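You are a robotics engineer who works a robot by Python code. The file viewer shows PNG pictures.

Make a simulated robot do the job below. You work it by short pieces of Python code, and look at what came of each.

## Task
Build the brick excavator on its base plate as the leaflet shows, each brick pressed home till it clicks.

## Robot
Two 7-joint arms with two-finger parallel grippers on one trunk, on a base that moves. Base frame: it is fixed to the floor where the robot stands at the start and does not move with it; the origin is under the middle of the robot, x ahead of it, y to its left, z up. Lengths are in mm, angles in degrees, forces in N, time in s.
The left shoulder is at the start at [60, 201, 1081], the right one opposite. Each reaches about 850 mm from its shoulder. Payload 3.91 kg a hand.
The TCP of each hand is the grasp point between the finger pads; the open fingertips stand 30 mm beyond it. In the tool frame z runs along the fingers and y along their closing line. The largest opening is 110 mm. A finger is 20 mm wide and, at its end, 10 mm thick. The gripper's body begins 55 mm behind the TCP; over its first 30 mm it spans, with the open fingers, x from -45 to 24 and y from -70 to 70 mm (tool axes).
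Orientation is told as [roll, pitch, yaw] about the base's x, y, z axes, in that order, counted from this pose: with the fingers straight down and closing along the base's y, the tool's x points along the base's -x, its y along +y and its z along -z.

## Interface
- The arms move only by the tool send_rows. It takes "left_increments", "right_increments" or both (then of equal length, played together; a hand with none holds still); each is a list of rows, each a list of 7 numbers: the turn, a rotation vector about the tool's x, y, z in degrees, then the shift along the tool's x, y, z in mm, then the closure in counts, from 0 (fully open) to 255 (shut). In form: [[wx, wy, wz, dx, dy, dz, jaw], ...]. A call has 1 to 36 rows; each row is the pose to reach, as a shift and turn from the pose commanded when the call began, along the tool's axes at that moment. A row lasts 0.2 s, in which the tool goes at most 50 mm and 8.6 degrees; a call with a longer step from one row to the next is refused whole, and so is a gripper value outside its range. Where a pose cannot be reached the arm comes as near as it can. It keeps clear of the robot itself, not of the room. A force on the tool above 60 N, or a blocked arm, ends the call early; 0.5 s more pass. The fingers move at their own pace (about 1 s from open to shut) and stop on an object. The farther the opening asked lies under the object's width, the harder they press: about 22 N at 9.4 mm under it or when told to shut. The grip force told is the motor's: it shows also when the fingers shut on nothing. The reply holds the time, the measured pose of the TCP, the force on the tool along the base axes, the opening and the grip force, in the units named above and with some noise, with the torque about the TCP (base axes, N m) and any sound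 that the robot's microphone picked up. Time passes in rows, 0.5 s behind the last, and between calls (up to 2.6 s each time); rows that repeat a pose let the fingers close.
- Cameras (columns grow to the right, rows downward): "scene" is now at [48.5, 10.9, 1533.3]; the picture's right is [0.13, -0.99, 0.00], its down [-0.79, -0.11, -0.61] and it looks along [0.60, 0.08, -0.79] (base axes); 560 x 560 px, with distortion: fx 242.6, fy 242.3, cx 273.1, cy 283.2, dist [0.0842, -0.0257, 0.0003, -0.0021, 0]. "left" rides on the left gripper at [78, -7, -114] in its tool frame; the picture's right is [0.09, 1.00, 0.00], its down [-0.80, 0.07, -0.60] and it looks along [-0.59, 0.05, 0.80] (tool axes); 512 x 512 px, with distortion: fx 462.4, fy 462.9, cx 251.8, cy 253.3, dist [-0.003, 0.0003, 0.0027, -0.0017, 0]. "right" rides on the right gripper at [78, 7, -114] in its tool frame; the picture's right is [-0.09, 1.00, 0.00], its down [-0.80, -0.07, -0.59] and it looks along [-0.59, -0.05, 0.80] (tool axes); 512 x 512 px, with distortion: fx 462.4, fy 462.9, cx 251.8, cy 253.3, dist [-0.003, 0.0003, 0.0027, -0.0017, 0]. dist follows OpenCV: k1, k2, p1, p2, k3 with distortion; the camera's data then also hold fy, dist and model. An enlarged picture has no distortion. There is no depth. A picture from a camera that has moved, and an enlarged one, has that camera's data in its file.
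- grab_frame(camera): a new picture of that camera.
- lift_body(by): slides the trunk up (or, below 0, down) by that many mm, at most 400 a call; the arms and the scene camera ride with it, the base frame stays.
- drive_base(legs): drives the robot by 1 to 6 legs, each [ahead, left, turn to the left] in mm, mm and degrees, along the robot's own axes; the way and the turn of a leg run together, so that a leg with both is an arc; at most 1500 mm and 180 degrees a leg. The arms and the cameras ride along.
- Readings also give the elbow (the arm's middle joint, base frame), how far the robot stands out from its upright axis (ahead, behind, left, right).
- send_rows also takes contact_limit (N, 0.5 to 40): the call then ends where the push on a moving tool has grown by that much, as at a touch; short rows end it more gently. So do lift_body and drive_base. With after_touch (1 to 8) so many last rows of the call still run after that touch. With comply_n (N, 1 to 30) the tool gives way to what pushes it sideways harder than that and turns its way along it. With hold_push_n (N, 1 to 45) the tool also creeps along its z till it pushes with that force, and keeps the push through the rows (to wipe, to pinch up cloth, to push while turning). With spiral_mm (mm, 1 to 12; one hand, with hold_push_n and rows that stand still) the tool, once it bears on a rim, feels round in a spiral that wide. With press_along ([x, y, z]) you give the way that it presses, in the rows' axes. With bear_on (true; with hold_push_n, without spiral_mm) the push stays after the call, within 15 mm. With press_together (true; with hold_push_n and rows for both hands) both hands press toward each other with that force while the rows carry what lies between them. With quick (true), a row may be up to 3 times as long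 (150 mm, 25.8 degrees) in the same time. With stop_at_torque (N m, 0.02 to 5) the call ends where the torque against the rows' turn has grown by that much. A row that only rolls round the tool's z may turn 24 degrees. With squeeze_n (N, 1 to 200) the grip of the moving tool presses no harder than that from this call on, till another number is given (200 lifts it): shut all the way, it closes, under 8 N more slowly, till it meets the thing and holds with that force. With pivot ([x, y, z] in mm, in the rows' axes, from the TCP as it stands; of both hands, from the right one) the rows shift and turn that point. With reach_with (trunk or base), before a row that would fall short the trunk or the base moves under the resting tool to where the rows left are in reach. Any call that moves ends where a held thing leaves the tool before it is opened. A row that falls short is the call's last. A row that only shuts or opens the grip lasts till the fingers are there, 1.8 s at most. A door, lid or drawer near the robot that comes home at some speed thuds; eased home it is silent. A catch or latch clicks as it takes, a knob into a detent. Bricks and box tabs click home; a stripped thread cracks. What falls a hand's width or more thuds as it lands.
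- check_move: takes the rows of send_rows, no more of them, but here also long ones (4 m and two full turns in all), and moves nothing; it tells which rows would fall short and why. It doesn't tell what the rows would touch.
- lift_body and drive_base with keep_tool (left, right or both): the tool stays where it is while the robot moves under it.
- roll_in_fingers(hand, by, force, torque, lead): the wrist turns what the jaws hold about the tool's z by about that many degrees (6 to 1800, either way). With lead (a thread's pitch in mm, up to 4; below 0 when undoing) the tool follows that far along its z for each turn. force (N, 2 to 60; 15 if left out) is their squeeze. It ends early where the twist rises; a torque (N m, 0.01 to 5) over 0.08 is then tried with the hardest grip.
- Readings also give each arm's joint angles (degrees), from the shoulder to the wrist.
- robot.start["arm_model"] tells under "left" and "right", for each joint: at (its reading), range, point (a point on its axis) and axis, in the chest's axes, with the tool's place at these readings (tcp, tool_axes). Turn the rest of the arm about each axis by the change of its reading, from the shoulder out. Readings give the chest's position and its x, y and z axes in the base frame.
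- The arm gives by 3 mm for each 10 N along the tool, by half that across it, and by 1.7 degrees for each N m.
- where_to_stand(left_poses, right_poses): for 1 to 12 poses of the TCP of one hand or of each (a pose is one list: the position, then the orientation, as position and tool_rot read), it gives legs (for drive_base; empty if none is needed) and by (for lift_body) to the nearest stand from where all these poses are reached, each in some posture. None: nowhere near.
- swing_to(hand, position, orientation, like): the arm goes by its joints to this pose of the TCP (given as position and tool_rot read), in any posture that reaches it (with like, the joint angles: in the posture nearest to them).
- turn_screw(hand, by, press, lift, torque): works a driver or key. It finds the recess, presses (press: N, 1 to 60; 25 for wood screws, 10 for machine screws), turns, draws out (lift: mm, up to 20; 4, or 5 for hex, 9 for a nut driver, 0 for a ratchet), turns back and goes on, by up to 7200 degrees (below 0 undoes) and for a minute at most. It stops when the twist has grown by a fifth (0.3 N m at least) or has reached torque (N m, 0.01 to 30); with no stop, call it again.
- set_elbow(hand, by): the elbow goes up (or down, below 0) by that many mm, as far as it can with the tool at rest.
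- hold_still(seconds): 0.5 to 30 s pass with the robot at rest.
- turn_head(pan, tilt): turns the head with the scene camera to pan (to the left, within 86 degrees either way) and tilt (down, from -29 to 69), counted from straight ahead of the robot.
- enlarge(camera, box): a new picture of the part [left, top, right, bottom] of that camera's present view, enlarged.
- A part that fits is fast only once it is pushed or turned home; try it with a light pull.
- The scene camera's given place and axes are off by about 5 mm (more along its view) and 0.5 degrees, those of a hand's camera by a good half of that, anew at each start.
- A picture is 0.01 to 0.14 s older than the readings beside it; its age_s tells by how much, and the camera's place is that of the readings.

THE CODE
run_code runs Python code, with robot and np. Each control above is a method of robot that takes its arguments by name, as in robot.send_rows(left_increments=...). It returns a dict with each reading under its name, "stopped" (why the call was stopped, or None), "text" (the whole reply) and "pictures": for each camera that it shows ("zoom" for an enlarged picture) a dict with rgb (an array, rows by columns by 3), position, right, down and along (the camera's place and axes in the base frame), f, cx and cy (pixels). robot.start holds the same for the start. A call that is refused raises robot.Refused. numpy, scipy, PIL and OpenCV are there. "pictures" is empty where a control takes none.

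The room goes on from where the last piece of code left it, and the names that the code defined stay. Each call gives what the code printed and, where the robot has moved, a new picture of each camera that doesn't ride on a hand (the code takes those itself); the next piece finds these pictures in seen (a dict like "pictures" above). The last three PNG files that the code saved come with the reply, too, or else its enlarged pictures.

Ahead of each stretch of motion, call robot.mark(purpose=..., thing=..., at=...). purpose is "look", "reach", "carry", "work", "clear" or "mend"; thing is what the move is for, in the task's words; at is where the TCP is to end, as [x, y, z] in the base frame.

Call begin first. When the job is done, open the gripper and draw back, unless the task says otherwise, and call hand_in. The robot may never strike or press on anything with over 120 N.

Request:
begin()

```text
The code runs in /workdir/runs/start0.
clock: 0.0
left_position: [422.6, 311.1, 1024.9]
left_tool_rot: [-0.1, 0.0, 0.0]
left_ft_force: [-0.2, 0.5, -0.5]
left_moment: [0.04, -0.02, 0.0]
left_opening: 109.9
left_grip_force: 0.1
left_joint angles: [2.8, 15.6, -6.4, 102.8, -21.0, 60.2, 1.3]
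left_elbow: [153.6, 316.8, 1386.9]
right_position: [366.6, -86.4, 1049.6]
right_tool_rot: [0.0, 0.1, -0.1]
right_ft_force: [-0.3, -1.2, 0.8]
right_moment: [-0.02, 0.0, 0.02]
right_opening: 110.0
right_grip_force: 0.1
right_joint angles: [-26.5, 18.1, 2.5, 110.8, -20.6, 62.7, 40.4]
right_elbow: [154.8, -266.6, 1397.6]
trunk travel left (down, up): [-525.0, 65.0]
robot x, y, heading: [3.1, -0.1, 0.1]
stands out: [468.0, 287.0, 381.0, 337.0]
chest position: [1.7, 0.9, 1079.9]
chest axes: [[1.0, 0.0, -0.0015], [0.0, 1.0, -0.0005], [0.0015, 0.0005, 1.0]]
head pan, tilt: [7.6, 52.5]
at 0 s; pictures: scene
```

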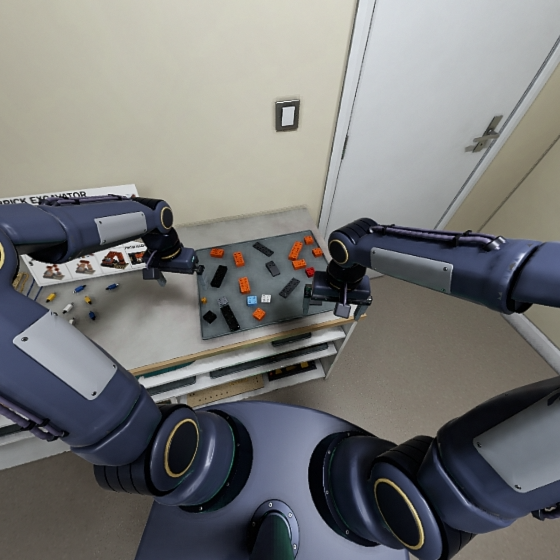

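```python
import json
from PIL import Image
print({k:v for k,v in robot.start.items() if k not in('pictures','text')})
def save(p,name):
    Image.fromarray(p['rgb']).save(name)
r=robot.enlarge(camera='scene',box=[180,210,340,370]); z=r['pictures']['zoom']; print({k:v for k,v in z.items() if k!='rgb'},z['rgb'].shape); save(z,'a.png')
r=robot.enlarge(camera='scene',box=[0,170,170,340]); save(r['pictures']['zoom'],'b.png')
l=robot.grab_frame(camera='left')['pictures']['left']; rr=robot.grab_frame(camera='right')['pictures']['right']
Image.fromarray(np.hstack([l['rgb'],rr['rgb']])).save('c.png')
print({k:v for k,v in l.items() if k!='rgb'})
```

```text
{'stopped': None, 'clock': 0.0, 'left_position': [422.6, 311.1, 1024.9], 'left_tool_rot': [-0.1, 0.0, 0.0], 'left_ft_force': [-0.2, 0.5, -0.5], 'left_moment': [0.04, -0.02, 0.0], 'left_opening': 109.9, 'left_grip_force': 0.1, 'left_joint angles': [2.8, 15.6, -6.4, 102.8, -21.0, 60.2, 1.3], 'left_elbow': [153.6, 316.8, 1386.9], 'right_position': [366.6, -86.4, 1049.6], 'right_tool_rot': [0.0, 0.1, -0.1], 'right_ft_force': [-0.3, -1.2, 0.8], 'right_moment': [-0.02, 0.0, 0.02], 'right_opening': 110.0, 'right_grip_force': 0.1, 'right_joint angles': [-26.5, 18.1, 2.5, 110.8, -20.6, 62.7, 40.4], 'right_elbow': [154.8, -266.6, 1397.6], 'trunk travel left (down, up)': [-525.0, 65.0], 'robot x, y, heading': [3.1, -0.1, 0.1], 'stands out': [468.0, 287.0, 381.0, 337.0], 'chest position': [1.7, 0.9, 1079.9], 'chest axes': [[1.0, 0.0, -0.0015], [0.0, 1.0, -0.0005], [0.0015, 0.0005, 1.0]], 'head pan, tilt': [7.6, 52.5], 'arm_model': {'left': {'at': [2.78, 15.57, -6.42, 102.81, -20.96, 60.17, 1.34], 'range': [[-129.0, 129.0], [-84.0, 118.0], [-147.0, 147.0], [2.0, 152.0], [-164.0, 164.0], [-115.0, 115.0], [-172.0, 172.0]], 'point': [[58.6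, 145.8, -150.8], [58.4, 200.9, 0.4], [85.4, 235.6, 91.8], [148.5, 316.6, 304.9], [235.2, 314.6, 255.5], [419.4, 310.3, 150.3], [419.6, 310.3, 80.3]], 'axis': [[-0.0014, 0.3425, 0.9395], [-0.048, 0.9384, -0.3421], [-0.2668, -0.3421, -0.901], [-0.1554, 0.9379, -0.3102], [-0.8683, 0.0201, 0.4956], [0.0234, 0.9997, 0.0005], [-0.0021, -0.0005, 1.0]], 'slides': [False, False, False, False, False, False, False], 'tcp': [419.9, 310.4, -54.7], 'tool_axes': [[-1.0, 0.0, -0.0021], [0.0, 1.0, 0.0005], [0.0021, 0.0005, -1.0]]}, 'right': {'at': [-26.54, 18.14, 2.53, 110.83, -20.63, 62.67, 40.43], 'range': [[-129.0, 129.0], [-84.0, 118.0], [-147.0, 147.0], [2.0, 152.0], [-164.0, 164.0], [-115.0, 115.0], [-172.0, 172.0]], 'point': [[58.6, -146.6, -150.9], [58.4, -201.9, 0.2], [86.4, -221.7, 95.6], [152.0, -268.0, 318.2], [219.6, -210.5, 272.5], [363.2, -88.2, 175.4], [363.4, -88.1, 105.4]], 'axis': [[0.0014, 0.3433, -0.9392], [-0.4473, 0.8402, 0.3065], [0.277, -0.1956, 0.9407], [-0.4844, 0.8171, 0.3126], [0.6771, 0.5764, -0.4575], [-0.6485, 0.7612, -0.0008], [0.0019, 0.0006, -1.0]], 'slides': [False, False, False, False, False, False, False], 'tcp': [363.6, -88.1, -29.6], 'tool_axes': [[-1.0, 0.0, -0.0019], [0.0, 1.0, 0.0006], [0.0019, 0.0006, -1.0]]}}}
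{'position': array([  48.5,   10.9, 1533.3]), 'right': array([ 1.323e-01, -9.912e-01,  2.000e-04]), 'down': array([-0.7868, -0.1052, -0.6082]), 'along': array([ 0.6028,  0.0803, -0.7938]), 'f': 855.9, 'cx': 324.4, 'cy': 256.5, 'age_s': 0.119} (560, 560, 3)
{'position': array([ 345. ,  304.6, 1137.8]), 'right': array([-8.660e-02,  9.962e-01,  2.000e-04]), 'down': array([0.8011, 0.0696, 0.5945]), 'along': array([ 0.5922,  0.0516, -0.8041]), 'f': 462.4, 'cx': 251.8, 'cy': 253.3, 'fy': 462.9, 'dist': array([-0.003 ,  0.0003,  0.0027, -0.0017,  0.    ]), 'model': 'radial', 'age_s': 0.113}
at 0 s; pictures: a.png, b.png, c.png
```

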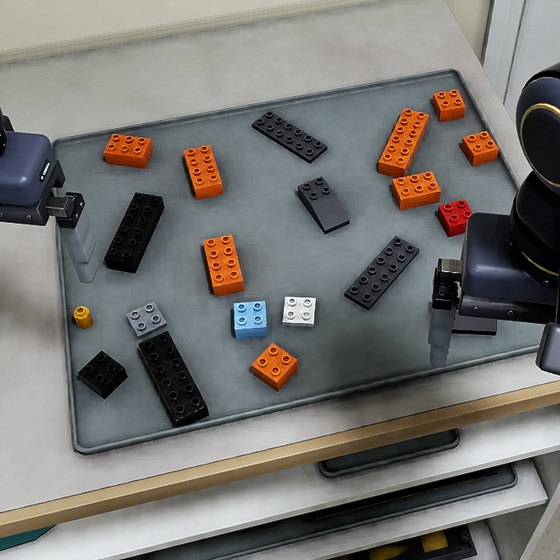

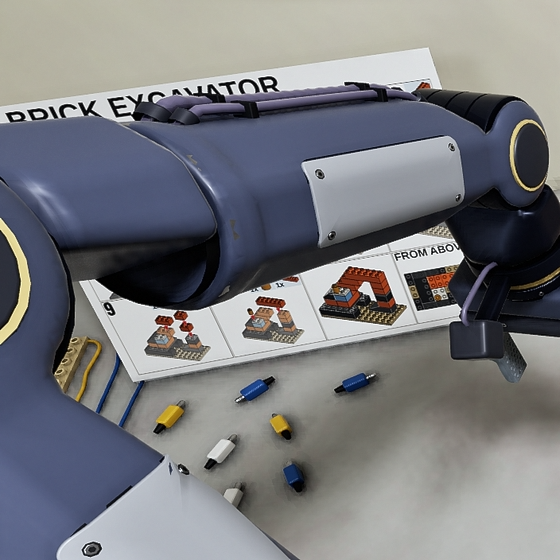

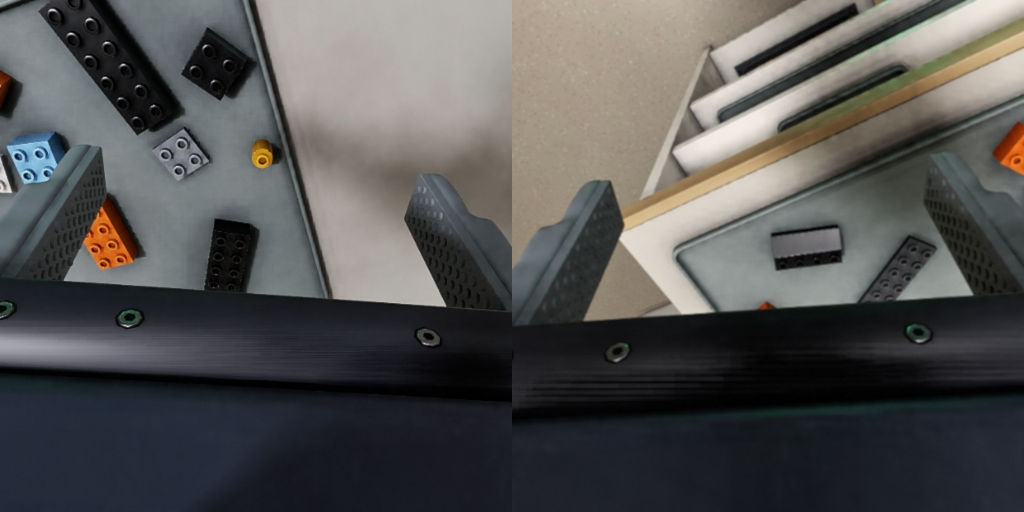

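```python
r=robot.enlarge(camera='scene',box=[0,150,280,430]); save(r['pictures']['zoom'],'a.png')
r=robot.enlarge(camera='scene',box=[120,300,340,520]); save(r['pictures']['zoom'],'b.png')
r=robot.enlarge(camera='scene',box=[90,180,200,290]); save(r['pictures']['zoom'],'c.png')
print(robot.start['text'] if 'text' in robot.start else '')
```

```text
clock: 0.0
left_position: [422.6, 311.1, 1024.9]
left_tool_rot: [-0.1, 0.0, 0.0]
left_ft_force: [-0.2, 0.5, -0.5]
left_moment: [0.04, -0.02, 0.0]
left_opening: 109.9
left_grip_force: 0.1
left_joint angles: [2.8, 15.6, -6.4, 102.8, -21.0, 60.2, 1.3]
left_elbow: [153.6, 316.8, 1386.9]
right_position: [366.6, -86.4, 1049.6]
right_tool_rot: [0.0, 0.1, -0.1]
right_ft_force: [-0.3, -1.2, 0.8]
right_moment: [-0.02, 0.0, 0.02]
right_opening: 110.0
right_grip_force: 0.1
right_joint angles: [-26.5, 18.1, 2.5, 110.8, -20.6, 62.7, 40.4]
right_elbow: [154.8, -266.6, 1397.6]
trunk travel left (down, up): [-525.0, 65.0]
robot x, y, heading: [3.1, -0.1, 0.1]
stands out: [468.0, 287.0, 381.0, 337.0]
chest position: [1.7, 0.9, 1079.9]
chest axes: [[1.0, 0.0, -0.0015], [0.0, 1.0, -0.0005], [0.0015, 0.0005, 1.0]]
head pan, tilt: [7.6, 52.5]
at 0 s; pictures: a.png, b.png, c.png
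```

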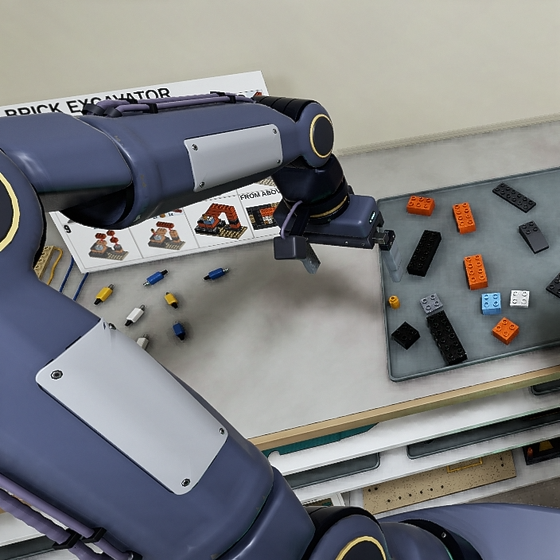

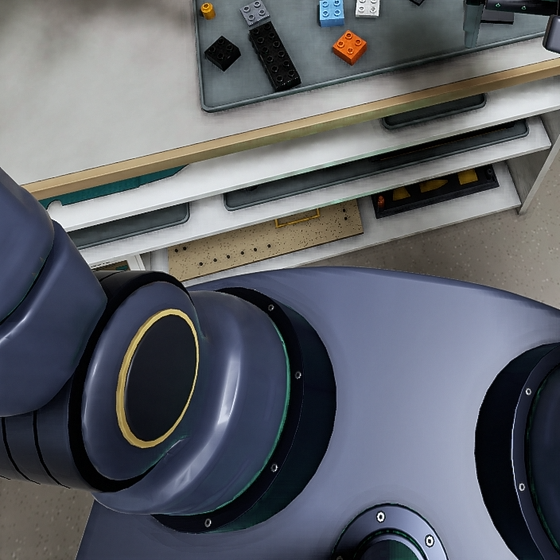

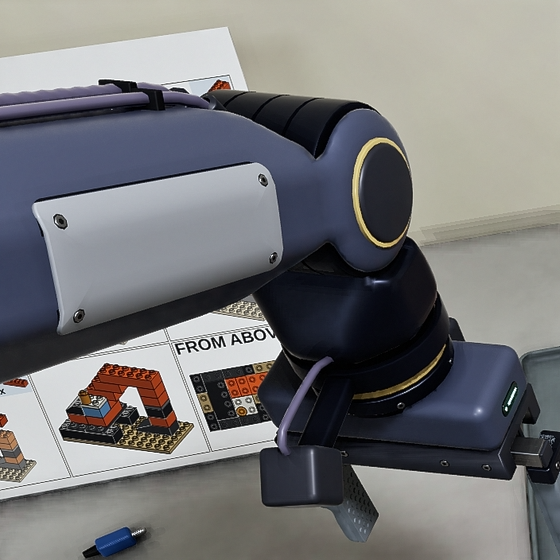

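```python
import cv2
from scipy.spatial.transform import Rotation as Rot
np.set_printoptions(precision=2,suppress=True,linewidth=150)
def Kd(p):
    K=np.array([[p['f'],0,p['cx']],[0,p.get('fy',p['f']),p['cy']],[0,0,1.]])
    d=np.array(p.get('dist',np.zeros(5)),float)
    return K,d
def camR(p):
    R=np.array([p['right'],p['down'],p['along']],float).T
    U,_,V=np.linalg.svd(R); return U@V
def ray(p,uv):
    K,d=Kd(p)
    n=cv2.undistortPoints(np.array(uv,float).reshape(-1,1,2),K,d).reshape(-1,2)
    v=np.c_[n,np.ones(len(n))]@camR(p).T
    v/=np.linalg.norm(v,axis=1)[:,None]
    return v if np.ndim(uv)>1 else v[0]
def onz(p,uv,z):
    v=ray(p,uv); o=np.array(p['position'],float)
    if v.ndim==1: return o+v*(z-o[2])/v[2]
    return o+v*((z-o[2])/v[:,2])[:,None]
def proj(p,X):
    K,d=Kd(p); X=np.array(X,float); one=X.ndim==1
    Xc=(X.reshape(-1,3)-np.array(p['position']))@camR(p)
    uv,_=cv2.projectPoints(Xc,np.zeros(3),np.zeros(3),K,d)
    uv=uv.reshape(-1,2); return uv[0] if one else uv
def tri(obs):
    A=np.zeros((3,3));b=np.zeros(3)
    for p,uv in obs:
        v=ray(p,uv);M=np.eye(3)-np.outer(v,v);A+=M;b+=M@np.array(p['position'])
    X=np.linalg.solve(A,b)
    return X,[np.linalg.norm(np.cross(X-np.array(p['position']),ray(p,uv))) for p,uv in obs]
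def zoom(cam,box):
    return robot.enlarge(camera=cam,box=[int(v) for v in box])['pictures']['zoom']
def grab(cam):
    return robot.grab_frame(camera=cam)['pictures'][cam]
z0=z; l0=l; r0=rr; s0=robot.start['pictures']['scene']
print(tri([(z0,(82,311)),(l0,(262,157))]))
print(tri([(z0,(147,316)),(l0,(181,155))]))
print(tri([(z0,(250,313)),(l0,(33,163))]))
print(tri([(z0,(382,270)),(r0,(900-512,272))]))
for uv in [(130,372),(365,315),(305,206),(200,226),(39,286),(30,290),(135,184),(0,197),(150,268)]:
    print(uv,onz(s0,uv,850))
```

```text
(array([503.65, 325.8 , 794.42]), [np.float64(1.9761034062494647), np.float64(1.9761034062493308)])
(array([511.74, 260.12, 785.78]), [np.float64(2.042850804838758), np.float64(2.0428508048389915)])
(array([516.1 , 149.53, 808.85]), [np.float64(0.8175214355346911), np.float64(0.8175214355347605)])
(array([571.4 ,  22.1 , 827.11]), [np.float64(3.2306877912812633), np.float64(3.2306877912811953)])
(130, 372) [217.18 421.88 850.  ]
(365, 315) [ 479.46 -227.94  850.  ]
(305, 206) [1035.02   -7.18  850.  ]
(200, 226) [831.25 429.52 850.  ]
(39, 286) [452.87 850.14 850.  ]
(30, 290) [434.17 866.29 850.  ]
(135, 184) [1087.62  833.37  850.  ]
(0, 197) [ 887.35 1348.    850.  ]
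(150, 268) [577.38 533.53 850.  ]
at 0 s; pictures: none, as the robot has not moved
```

```python
save(zoom('scene',[0,240,90,330]),'a.png')
save(zoom('scene',[0,380,140,520]),'b.png')
save(zoom('scene',[280,190,400,310]),'c.png')
```

```text
at 0 s; pictures: a.png, b.png, c.png
```

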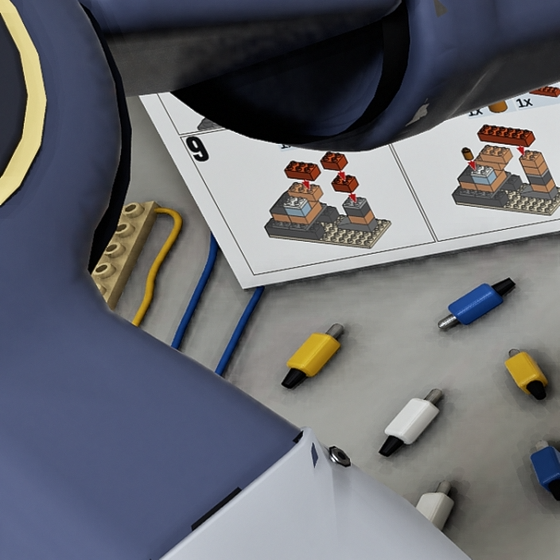

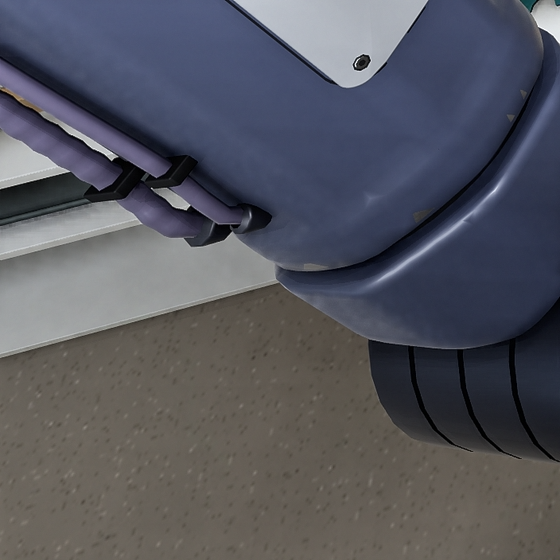

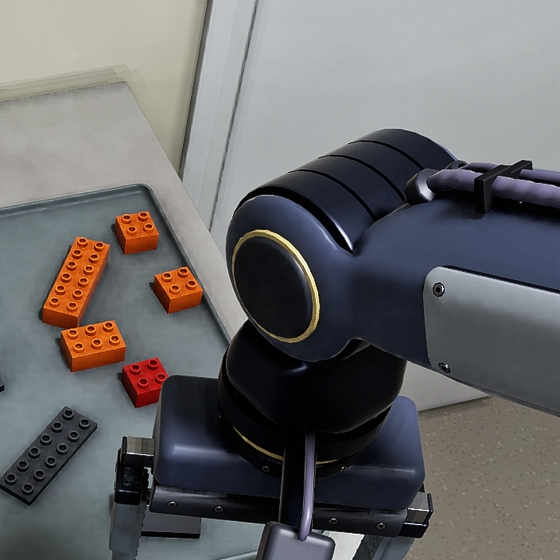

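```python
ZT=780
a=onz(s0,(130,372),ZT); b=onz(s0,(365,315),ZT); print(a,b,np.degrees(np.arctan2(*(a-b)[[0,1]]*[-1,1])))
pts={'LL':onz(s0,(39,286),ZT),'LR':onz(s0,(160,266),ZT),'TR':onz(s0,(135,184),980),'TL':onz(s0,(0,197),980),'plate':onz(s0,(18,282),ZT),'plate2':onz(s0,(0,290),ZT)}
print(pts)
def Rz(a):
    a=np.radians(a);return np.array([[np.cos(a),-np.sin(a),0],[np.sin(a),np.cos(a),0],[0,0,1]])
for th in (30,38,44,50):
    print(th,{k:proj(s0,Rz(-th)@v).round() for k,v in pts.items()})
```

```text
[234.46 463.98 780.  ] [ 523.6 -252.4  780. ] 21.979861197664214
{'LL': array([494.29, 936.12, 780.  ]), 'LR': array([647.16, 553.02, 780.  ]), 'TR': array([889.93, 676.9 , 980.  ]), 'TL': array([ 727.75, 1093.61,  980.  ]), 'plate': array([ 501.75, 1020.79,  780.  ]), 'plate2': array([ 460.53, 1054.44,  780.  ])}
30 {'LL': array([180., 226.]), 'LR': array([264., 243.]), 'TR': array([275., 167.]), 'TL': array([183., 152.]), 'plate': array([169., 218.]), 'plate2': array([157., 220.])}
38 {'LL': array([211., 219.]), 'LR': array([291., 244.]), 'TR': array([311., 169.]), 'TL': array([223., 148.]), 'plate': array([202., 211.]), 'plate2': array([191., 211.])}
44 {'LL': array([234., 216.]), 'LR': array([311., 246.]), 'TR': array([338., 171.]), 'TL': array([251., 147.]), 'plate': array([226., 207.]), 'plate2': array([216., 207.])}
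50 {'LL': array([257., 215.]), 'LR': array([331., 249.]), 'TR': array([366., 175.]), 'TL': array([280., 146.]), 'plate': array([250., 205.]), 'plate2': array([240., 204.])}
at 0 s; pictures: none, as the robot has not moved
```

```python
robot.mark(purpose='look',thing='leaflet and base plate',at=[106,514,1025])
r=robot.drive_base(legs=[[0,0,42]])
print(r['text'])
s1=grab('scene')
```

```text
clock: 2.3
left_position: [101.8, 515.4, 1025.4]
left_tool_rot: [-0.2, 0.0, 42.5]
left_ft_force: [0.5, 0.2, -0.9]
left_moment: [-0.03, 0.02, -0.01]
left_opening: 109.9
left_grip_force: 0.1
left_joint angles: [2.9, 15.6, -6.4, 102.7, -20.9, 60.3, 1.2]
left_elbow: [-102.2, 337.0, 1384.4]
right_position: [329.4, 184.4, 1050.3]
right_tool_rot: [-0.1, 0.0, 42.4]
right_ft_force: [-0.3, 0.4, -0.3]
right_moment: [-0.02, 0.03, 0.03]
right_opening: 110.0
right_grip_force: 0.0
right_joint angles: [-26.6, 18.3, 2.5, 110.7, -20.6, 62.7, 40.5]
right_elbow: [290.8, -91.8, 1398.5]
trunk travel left (down, up): [-525.0, 65.0]
robot x, y, heading: [-3.1, 0.0, 42.4]
stands out: [468.0, 287.0, 382.0, 337.0]
chest position: [1.3, 1.1, 1080.9]
chest axes: [[0.7381, 0.6747, -0.0015], [-0.6747, 0.7381, -0.0006], [0.0007, 0.0014, 1.0]]
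head pan, tilt: [7.6, 52.5]
at 2 s; pictures: scene
```

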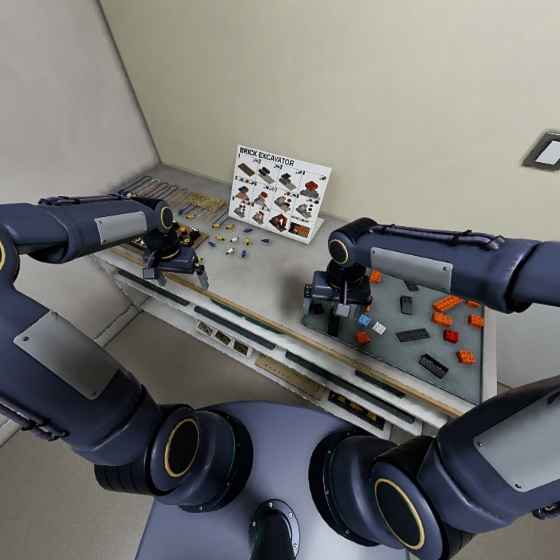

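```python
zl=zoom('scene',[225,140,335,250]); save(zl,'a.png')
zp=zoom('scene',[130,160,250,280]); save(zp,'b.png')
zt=zoom('scene',[340,255,490,405]); save(zt,'c.png')
```

```text
at 2 s; pictures: a.png, b.png, c.png
```

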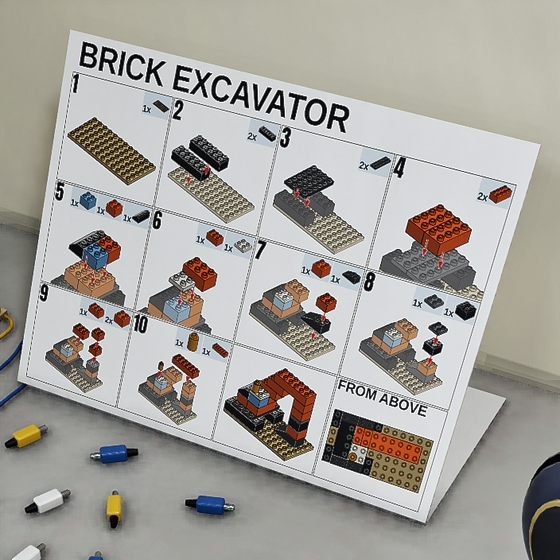

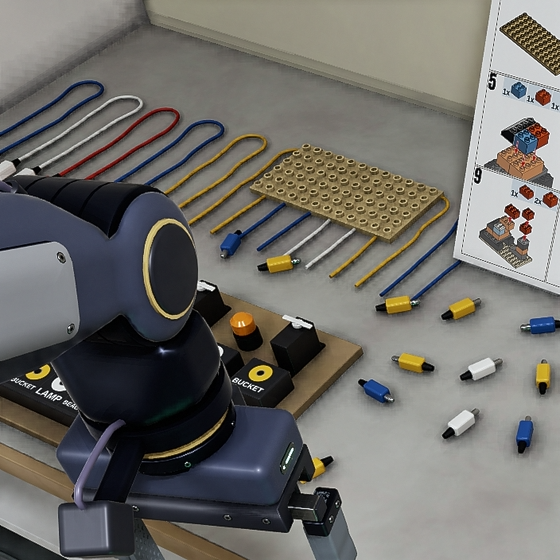

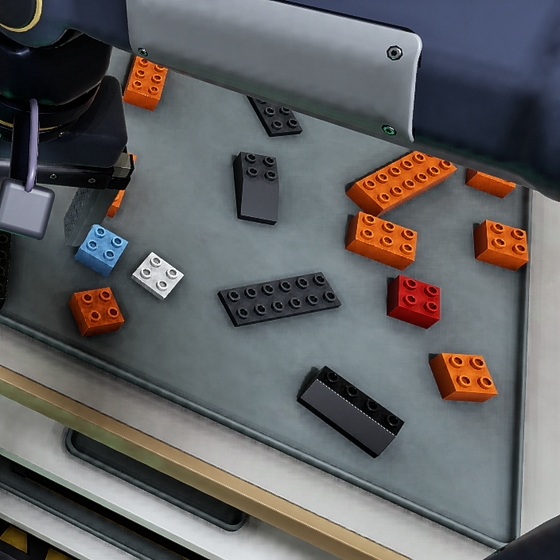

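```python
save(zoom('scene',[232,150,284,202]),'a.png')
save(zoom('scene',[275,160,330,215]),'b.png')
zp1=zoom('scene',[175,180,235,240]);save(zp1,'c.png')
```

```text
at 2 s; pictures: a.png, b.png, c.png
```

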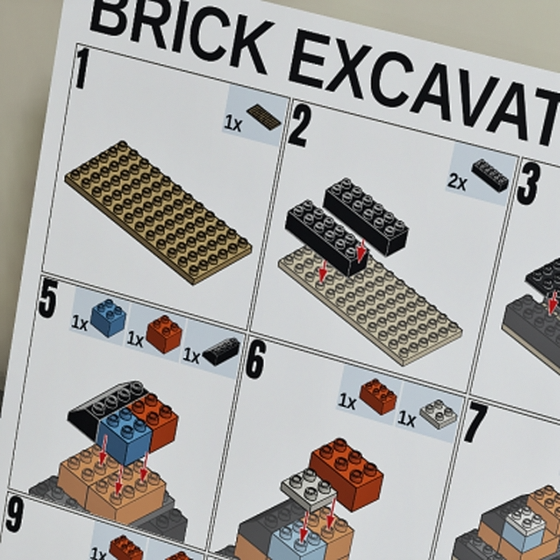

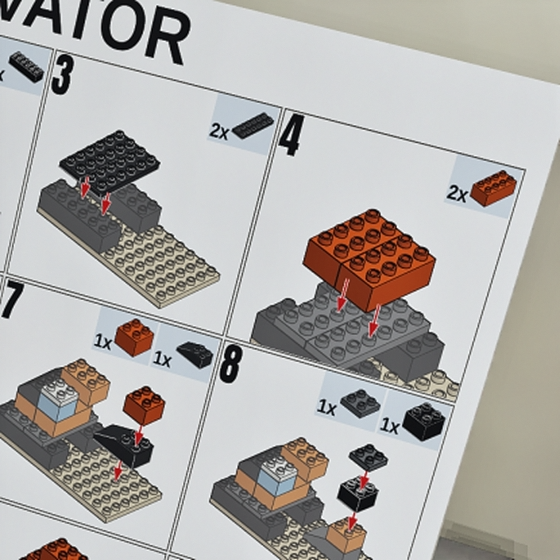

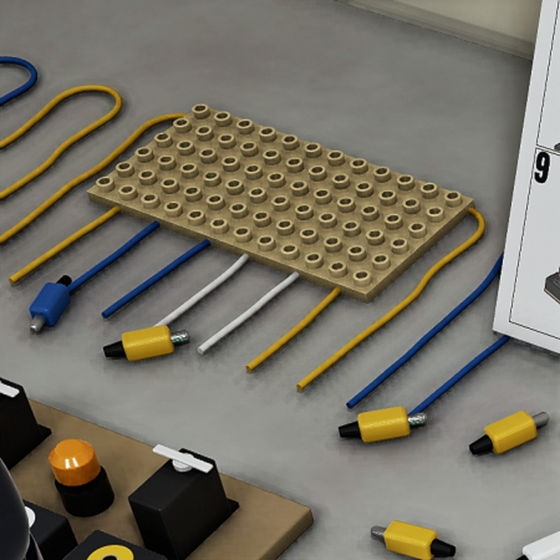

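```python
save(zoom('scene',[226,180,278,232]),'a.png')
save(zoom('scene',[265,190,322,247]),'b.png')
```

```text
at 2 s; pictures: a.png, b.png
```

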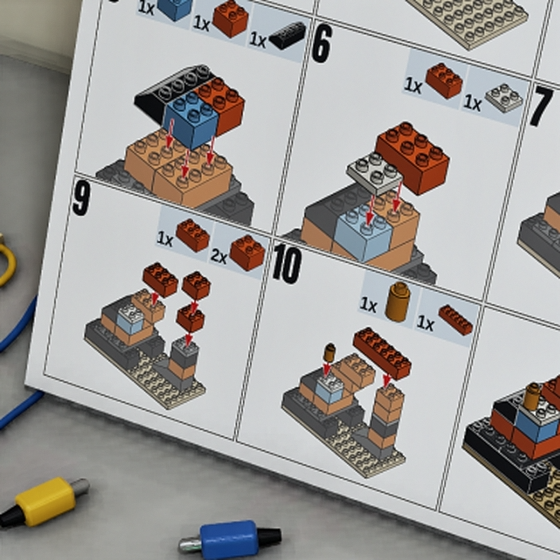

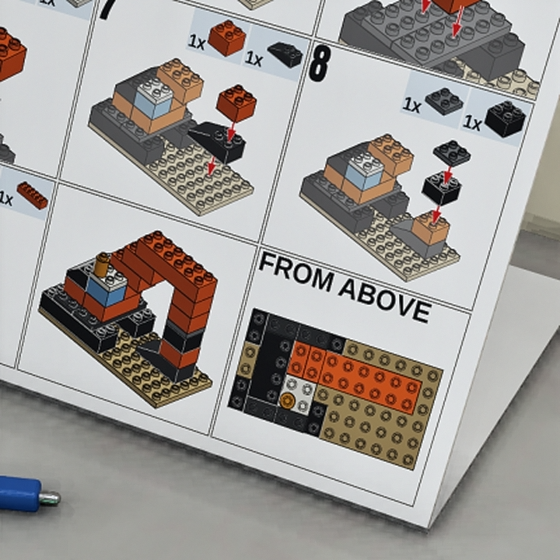

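```python
from scipy.optimize import least_squares
P=16.0
# corner studs in zp1
uv=np.array([(104,181),(361,275),(453,195),(200,108)],float)
obj=np.array([(0,0,0),(11*P,0,0),(11*P,5*P,0),(0,5*P,0)],float)
K,d=Kd(zp1)
ok,rv,tv=cv2.solvePnP(obj,uv,K,d,flags=cv2.SOLVEPNP_IPPE)
R=camR(zp1)@cv2.Rodrigues(rv)[0]; t=camR(zp1)@tv.ravel()+zp1['position']
print(R,t, t+R@[88,40,0])
for zz in (780,790,800):
    X=onz(zp1,uv,zz); print(zz,X.mean(0),[np.linalg.norm(X[i]-X[(i+1)%4]).round(1) for i in range(4)],np.degrees(np.arctan2(*(X[1]-X[0])[[1,0]])))
# tray brick pitch
for zz in (780,790,800):
    X=onz(zt,[(233,298),(320,279),(240,315),(329,295)],zz); print(zz,np.linalg.norm(X[0]-X[1])/5,np.linalg.norm(X[2]-X[3])/5)
# table edge
E=onz(s1,[(95,251),(210,294),(300,338),(460,415)],780); print(E)
C=onz(zp1,uv,790).mean(0)
for yaw in (22,112,-68):
    print(yaw,robot.where_to_stand(left_poses=[[C[0],C[1],810,0,0,yaw]]))
```

```text
[[ 0.35  0.94 -0.01]
 [-0.94  0.35  0.01]
 [ 0.01  0.01  1.  ]] [ 396.13 1165.34  799.28] [ 464.47 1097.    800.69]
780 [ 476.85 1126.7   780.  ] [np.float64(178.2), np.float64(83.2), np.float64(178.2), np.float64(82.3)] -68.74479187223513
790 [ 470.9  1112.28  790.  ] [np.float64(175.8), np.float64(82.1), np.float64(175.8), np.float64(81.2)] -68.74479187223511
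800 [ 464.94 1097.87  800.  ] [np.float64(173.5), np.float64(81.0), np.float64(173.5), np.float64(80.1)] -68.74479187223515
780 17.232468940601766 17.475819728590334
790 17.003709230783592 17.243829555636804
800 16.774949520965457 17.011839382683252
[[ -60.5  1089.29  780.  ]
 [ 184.75  595.93  780.  ]
 [ 320.45  249.68  780.  ]
 [ 497.78 -178.28  780.  ]]
22 {'stopped': None, 'text': 'legs: [[300.0, 525.0, 0.0], [0.0, 0.0, -60.0]]\nby: 0.0', 'legs': [[300.0, 525.0, 0.0], [0.0, 0.0, -60.0]], 'by': 0.0, 'pictures': {}}
112 {'stopped': None, 'text': 'legs: [[300.0, 525.0, 0.0], [0.0, 0.0, -60.0]]\nby: 0.0', 'legs': [[300.0, 525.0, 0.0], [0.0, 0.0, -60.0]], 'by': 0.0, 'pictures': {}}
-68 {'stopped': None, 'text': 'legs: [[300.0, 525.0, 0.0], [0.0, 0.0, -60.0]]\nby: 0.0', 'legs': [[300.0, 525.0, 0.0], [0.0, 0.0, -60.0]], 'by': 0.0, 'pictures': {}}
at 2 s; pictures: scene
```

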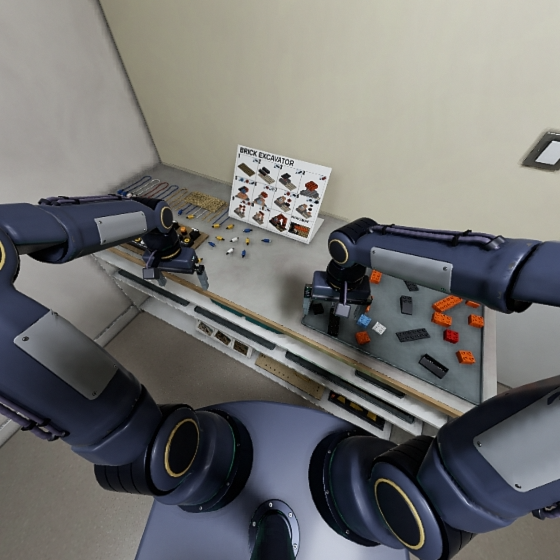

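```python
r1=grab('right'); l1=grab('left')
Image.fromarray(np.hstack([l1['rgb'],r1['rgb']])).save('a.png')
zt2=zoom('scene',[385,305,445,365]); save(zt2,'b.png')
print({k:v for k,v in zt2.items() if k!='rgb'})
print({k:v for k,v in zt.items() if k!='rgb'})
print({k:v for k,v in zp1.items() if k!='rgb'})
print({k:v for k,v in s1.items() if k!='rgb'})
```

```text
{'position': array([  28.4,   40.8, 1533.3]), 'right': array([ 0.77, -0.64,  0.  ]), 'down': array([-0.51, -0.61, -0.61]), 'along': array([ 0.39,  0.47, -0.79]), 'f': 2305.4, 'cx': -1033.9, 'cy': -201.0, 'age_s': 0.089}
{'position': array([  28.4,   40.8, 1533.3]), 'right': array([ 0.77, -0.64,  0.  ]), 'down': array([-0.51, -0.61, -0.61]), 'along': array([ 0.39,  0.47, -0.79]), 'f': 922.4, 'cx': -240.1, 'cy': 106.6, 'age_s': 0.089}
{'position': array([  28.4,   40.8, 1533.3]), 'right': array([ 0.77, -0.64,  0.  ]), 'down': array([-0.51, -0.61, -0.61]), 'along': array([ 0.39,  0.47, -0.79]), 'f': 2296.2, 'cx': 913.1, 'cy': 962.3, 'age_s': 0.089}
{'position': array([  28.4,   40.8, 1533.3]), 'right': array([ 0.77, -0.64,  0.  ]), 'down': array([-0.51, -0.61, -0.61]), 'along': array([ 0.39,  0.47, -0.79]), 'f': 242.6, 'cx': 273.1, 'cy': 283.2, 'fy': 242.3, 'dist': array([ 0.08, -0.03,  0.  , -0.  ,  0.  ]), 'model': 'radial', 'age_s': 0.089}
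at 2 s; pictures: a.png, b.png
```

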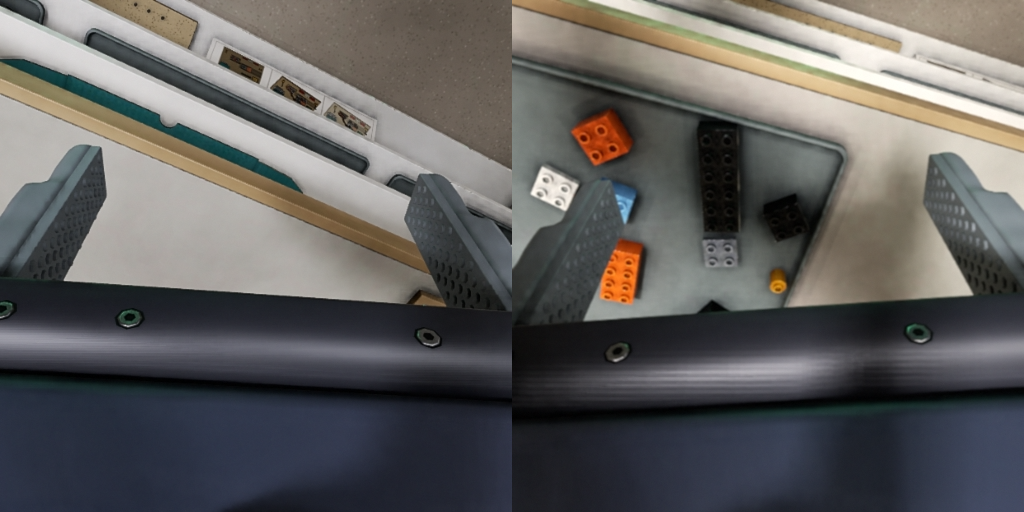

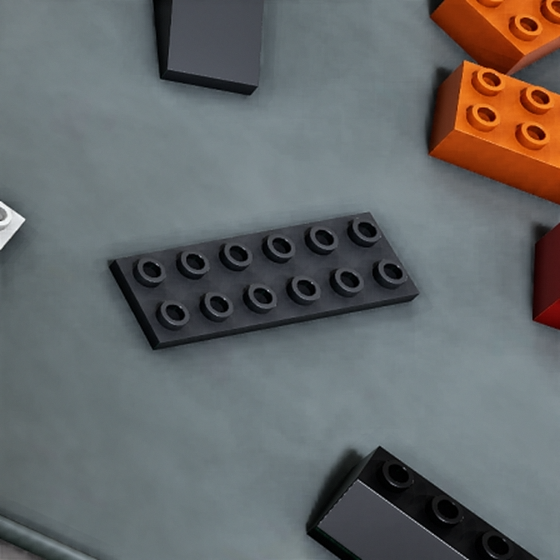

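```python
def crop(p,box,s=4,name=None):
    im=Image.fromarray(p['rgb']).crop(box).resize(((box[2]-box[0])*s,(box[3]-box[1])*s),Image.BICUBIC)
    if name: im.save(name)
    return im
print('gray',tri([(l0,(181.5,155)),(r1,(208,254))]),tri([(z0,(147,315)),(r1,(208,254))]),tri([(z0,(147,315)),(l0,(181.5,155))]))
print('yellow',tri([(l0,(262,157)),(r1,(266,286))]),tri([(z0,(81,310)),(r1,(266,286))]))
print('white',tri([(z0,(300,308)),(r1,(41,188))]),tri([(zt,(159,271)),(r1,(41,188))]))
print('orange',tri([(z0,(274,360)),(r1,(85,140))]),tri([(zt,(98,306)),(r1,(85,140))]))
for zz in (780,790,800,820):
    X=onz(zt2,[(151,269),(366,229),(175,313),(391,270)],zz); print(zz,np.linalg.norm(X[0]-X[1])/5,np.linalg.norm(X[2]-X[3])/5,np.linalg.norm(X[0]-X[2]))
crop(l0,(0,0,300,300),3,'a.png')
crop(r1,(0,80,300,330),3,'b.png')
```

```text
gray (array([502.32, 263.  , 803.74]), [np.float64(1.1260360079511653), np.float64(1.1260360079511385)]) (array([442.  , 225.43, 900.  ]), [np.float64(3.875675295401724), np.float64(3.875675295401829)]) (array([512.07, 260.39, 786.22]), [np.float64(2.589045063021183), np.float64(2.589045063021089)])
yellow (array([491.58, 324.85, 817.68]), [np.float64(0.5383522955565723), np.float64(0.5383522955565054)]) (array([450.25, 288.64, 883.71]), [np.float64(1.05685407260682), np.float64(1.0568540726068623)])
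white (array([551.53, 104.19, 777.13]), [np.float64(0.5444176116837951), np.float64(0.5444176116836765)]) (array([545.58, 105.76, 790.3 ]), [np.float64(2.5759127786214018), np.float64(2.5759127786215683)])
orange (array([471.19, 117.48, 799.35]), [np.float64(0.2805987464429592), np.float64(0.280598746442855)]) (array([463.79, 117.96, 814.06]), [np.float64(1.070276245406704), np.float64(1.0702762454067771)])
780 16.77277340701865 16.760881392768052 17.15341938375831
790 16.550116120319892 16.538381971650747 16.925709050773296
800 16.327458833621094 16.3158825505334 16.69799871778835
820 15.882144260223575 15.870883708298766 16.242578051818388
at 2 s; pictures: a.png, b.png
```

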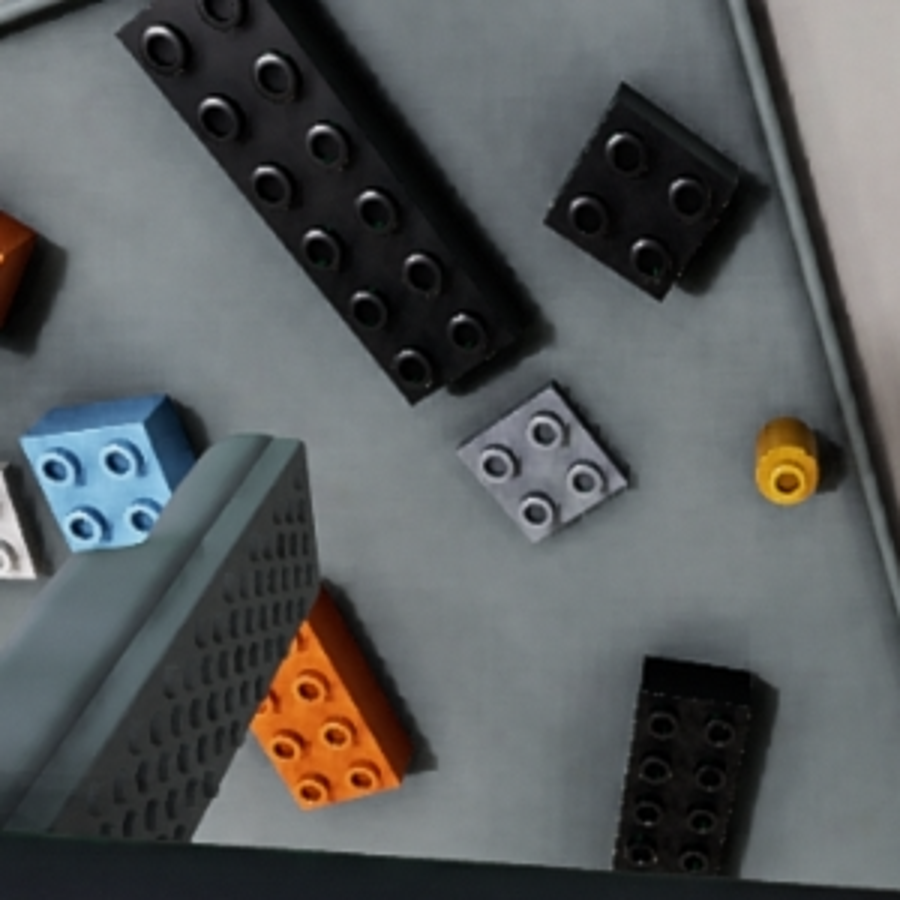

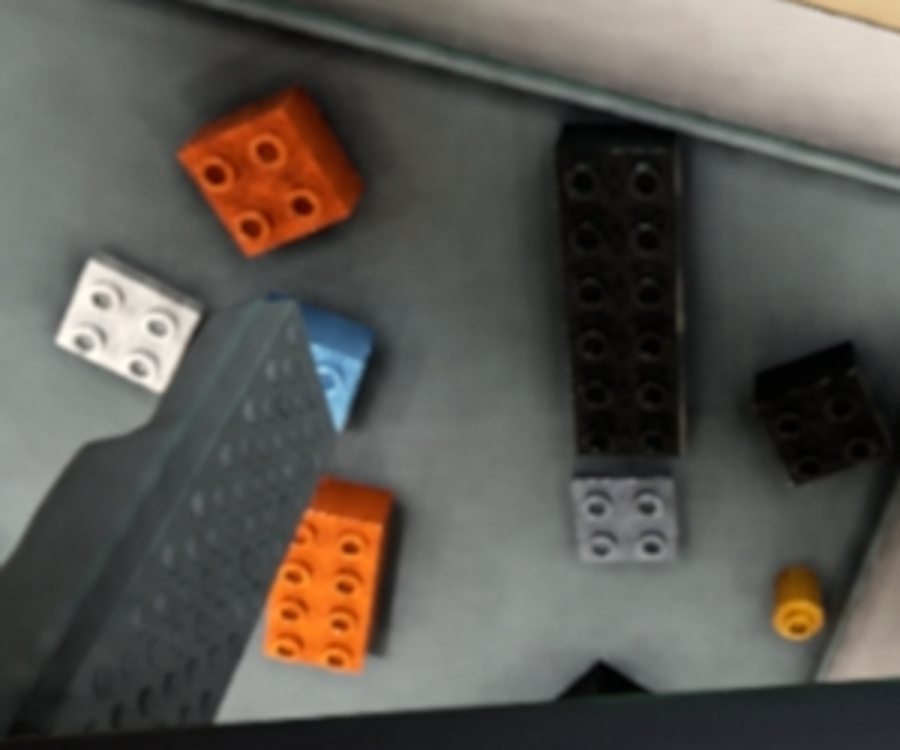

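```python
zl6=zoom('scene',[228,143,334,249])
zA=zoom('scene',[228,143,321,236]); zB=zoom('scene',[241,156,334,249])
# leaflet corners in zl
cor=np.array([(71,30),(541,145),(425,524),(19,383)],float)
rays=ray(zl,cor)
def rect_leaf(ps,rays,o,W=2100,H=1600):
    out=np.zeros((H,W,3),np.uint8)
    for p in ps:
        uv=proj(p,o+rays*1000)
        Hm=cv2.getPerspectiveTransform(uv.astype(np.float32),np.float32([(0,0),(W,0),(W,H),(0,H)]))
        w=cv2.warpPerspective(p['rgb'],Hm,(W,H),flags=cv2.INTER_CUBIC); m=cv2.warpPerspective(np.ones(p['rgb'].shape[:2],np.uint8),Hm,(W,H),flags=cv2.INTER_NEAREST)
        m=cv2.erode(m,np.ones((9,9),np.uint8))
        out[m>0]=w[m>0]
    return out
LF=rect_leaf([zl6,zA,zB],rays,np.array(zl['position']))
Image.fromarray(LF[150:1150,:1100]).save('a.png')
Image.fromarray(LF[150:1150,1000:]).save('b.png')
Image.fromarray(LF[1050:,:]).save('c.png')
C=np.array([466,1100,800.])
for yaw in (112,-68):
    print(yaw,robot.where_to_stand(right_poses=[[C[0],C[1],822,0,0,yaw],[C[0],C[1],900,0,0,yaw]])['text'])
    print(yaw,robot.where_to_stand(left_poses=[[C[0],C[1],822,0,0,yaw],[C[0],C[1],900,0,0,yaw]])['text'])
```

```text
112 legs: [[375.0, 750.0, 0.0], [0.0, 0.0, 60.0]]
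by: 0.0
112 legs: [[375.0, 750.0, 0.0], [0.0, 0.0, -90.0]]
by: 0.0
-68 legs: [[375.0, 750.0, 0.0], [0.0, 0.0, 60.0]]
by: 0.0
-68 legs: [[375.0, 750.0, 0.0], [0.0, 0.0, -90.0]]
by: 0.0
at 2 s; pictures: scene, a.png, b.png
```

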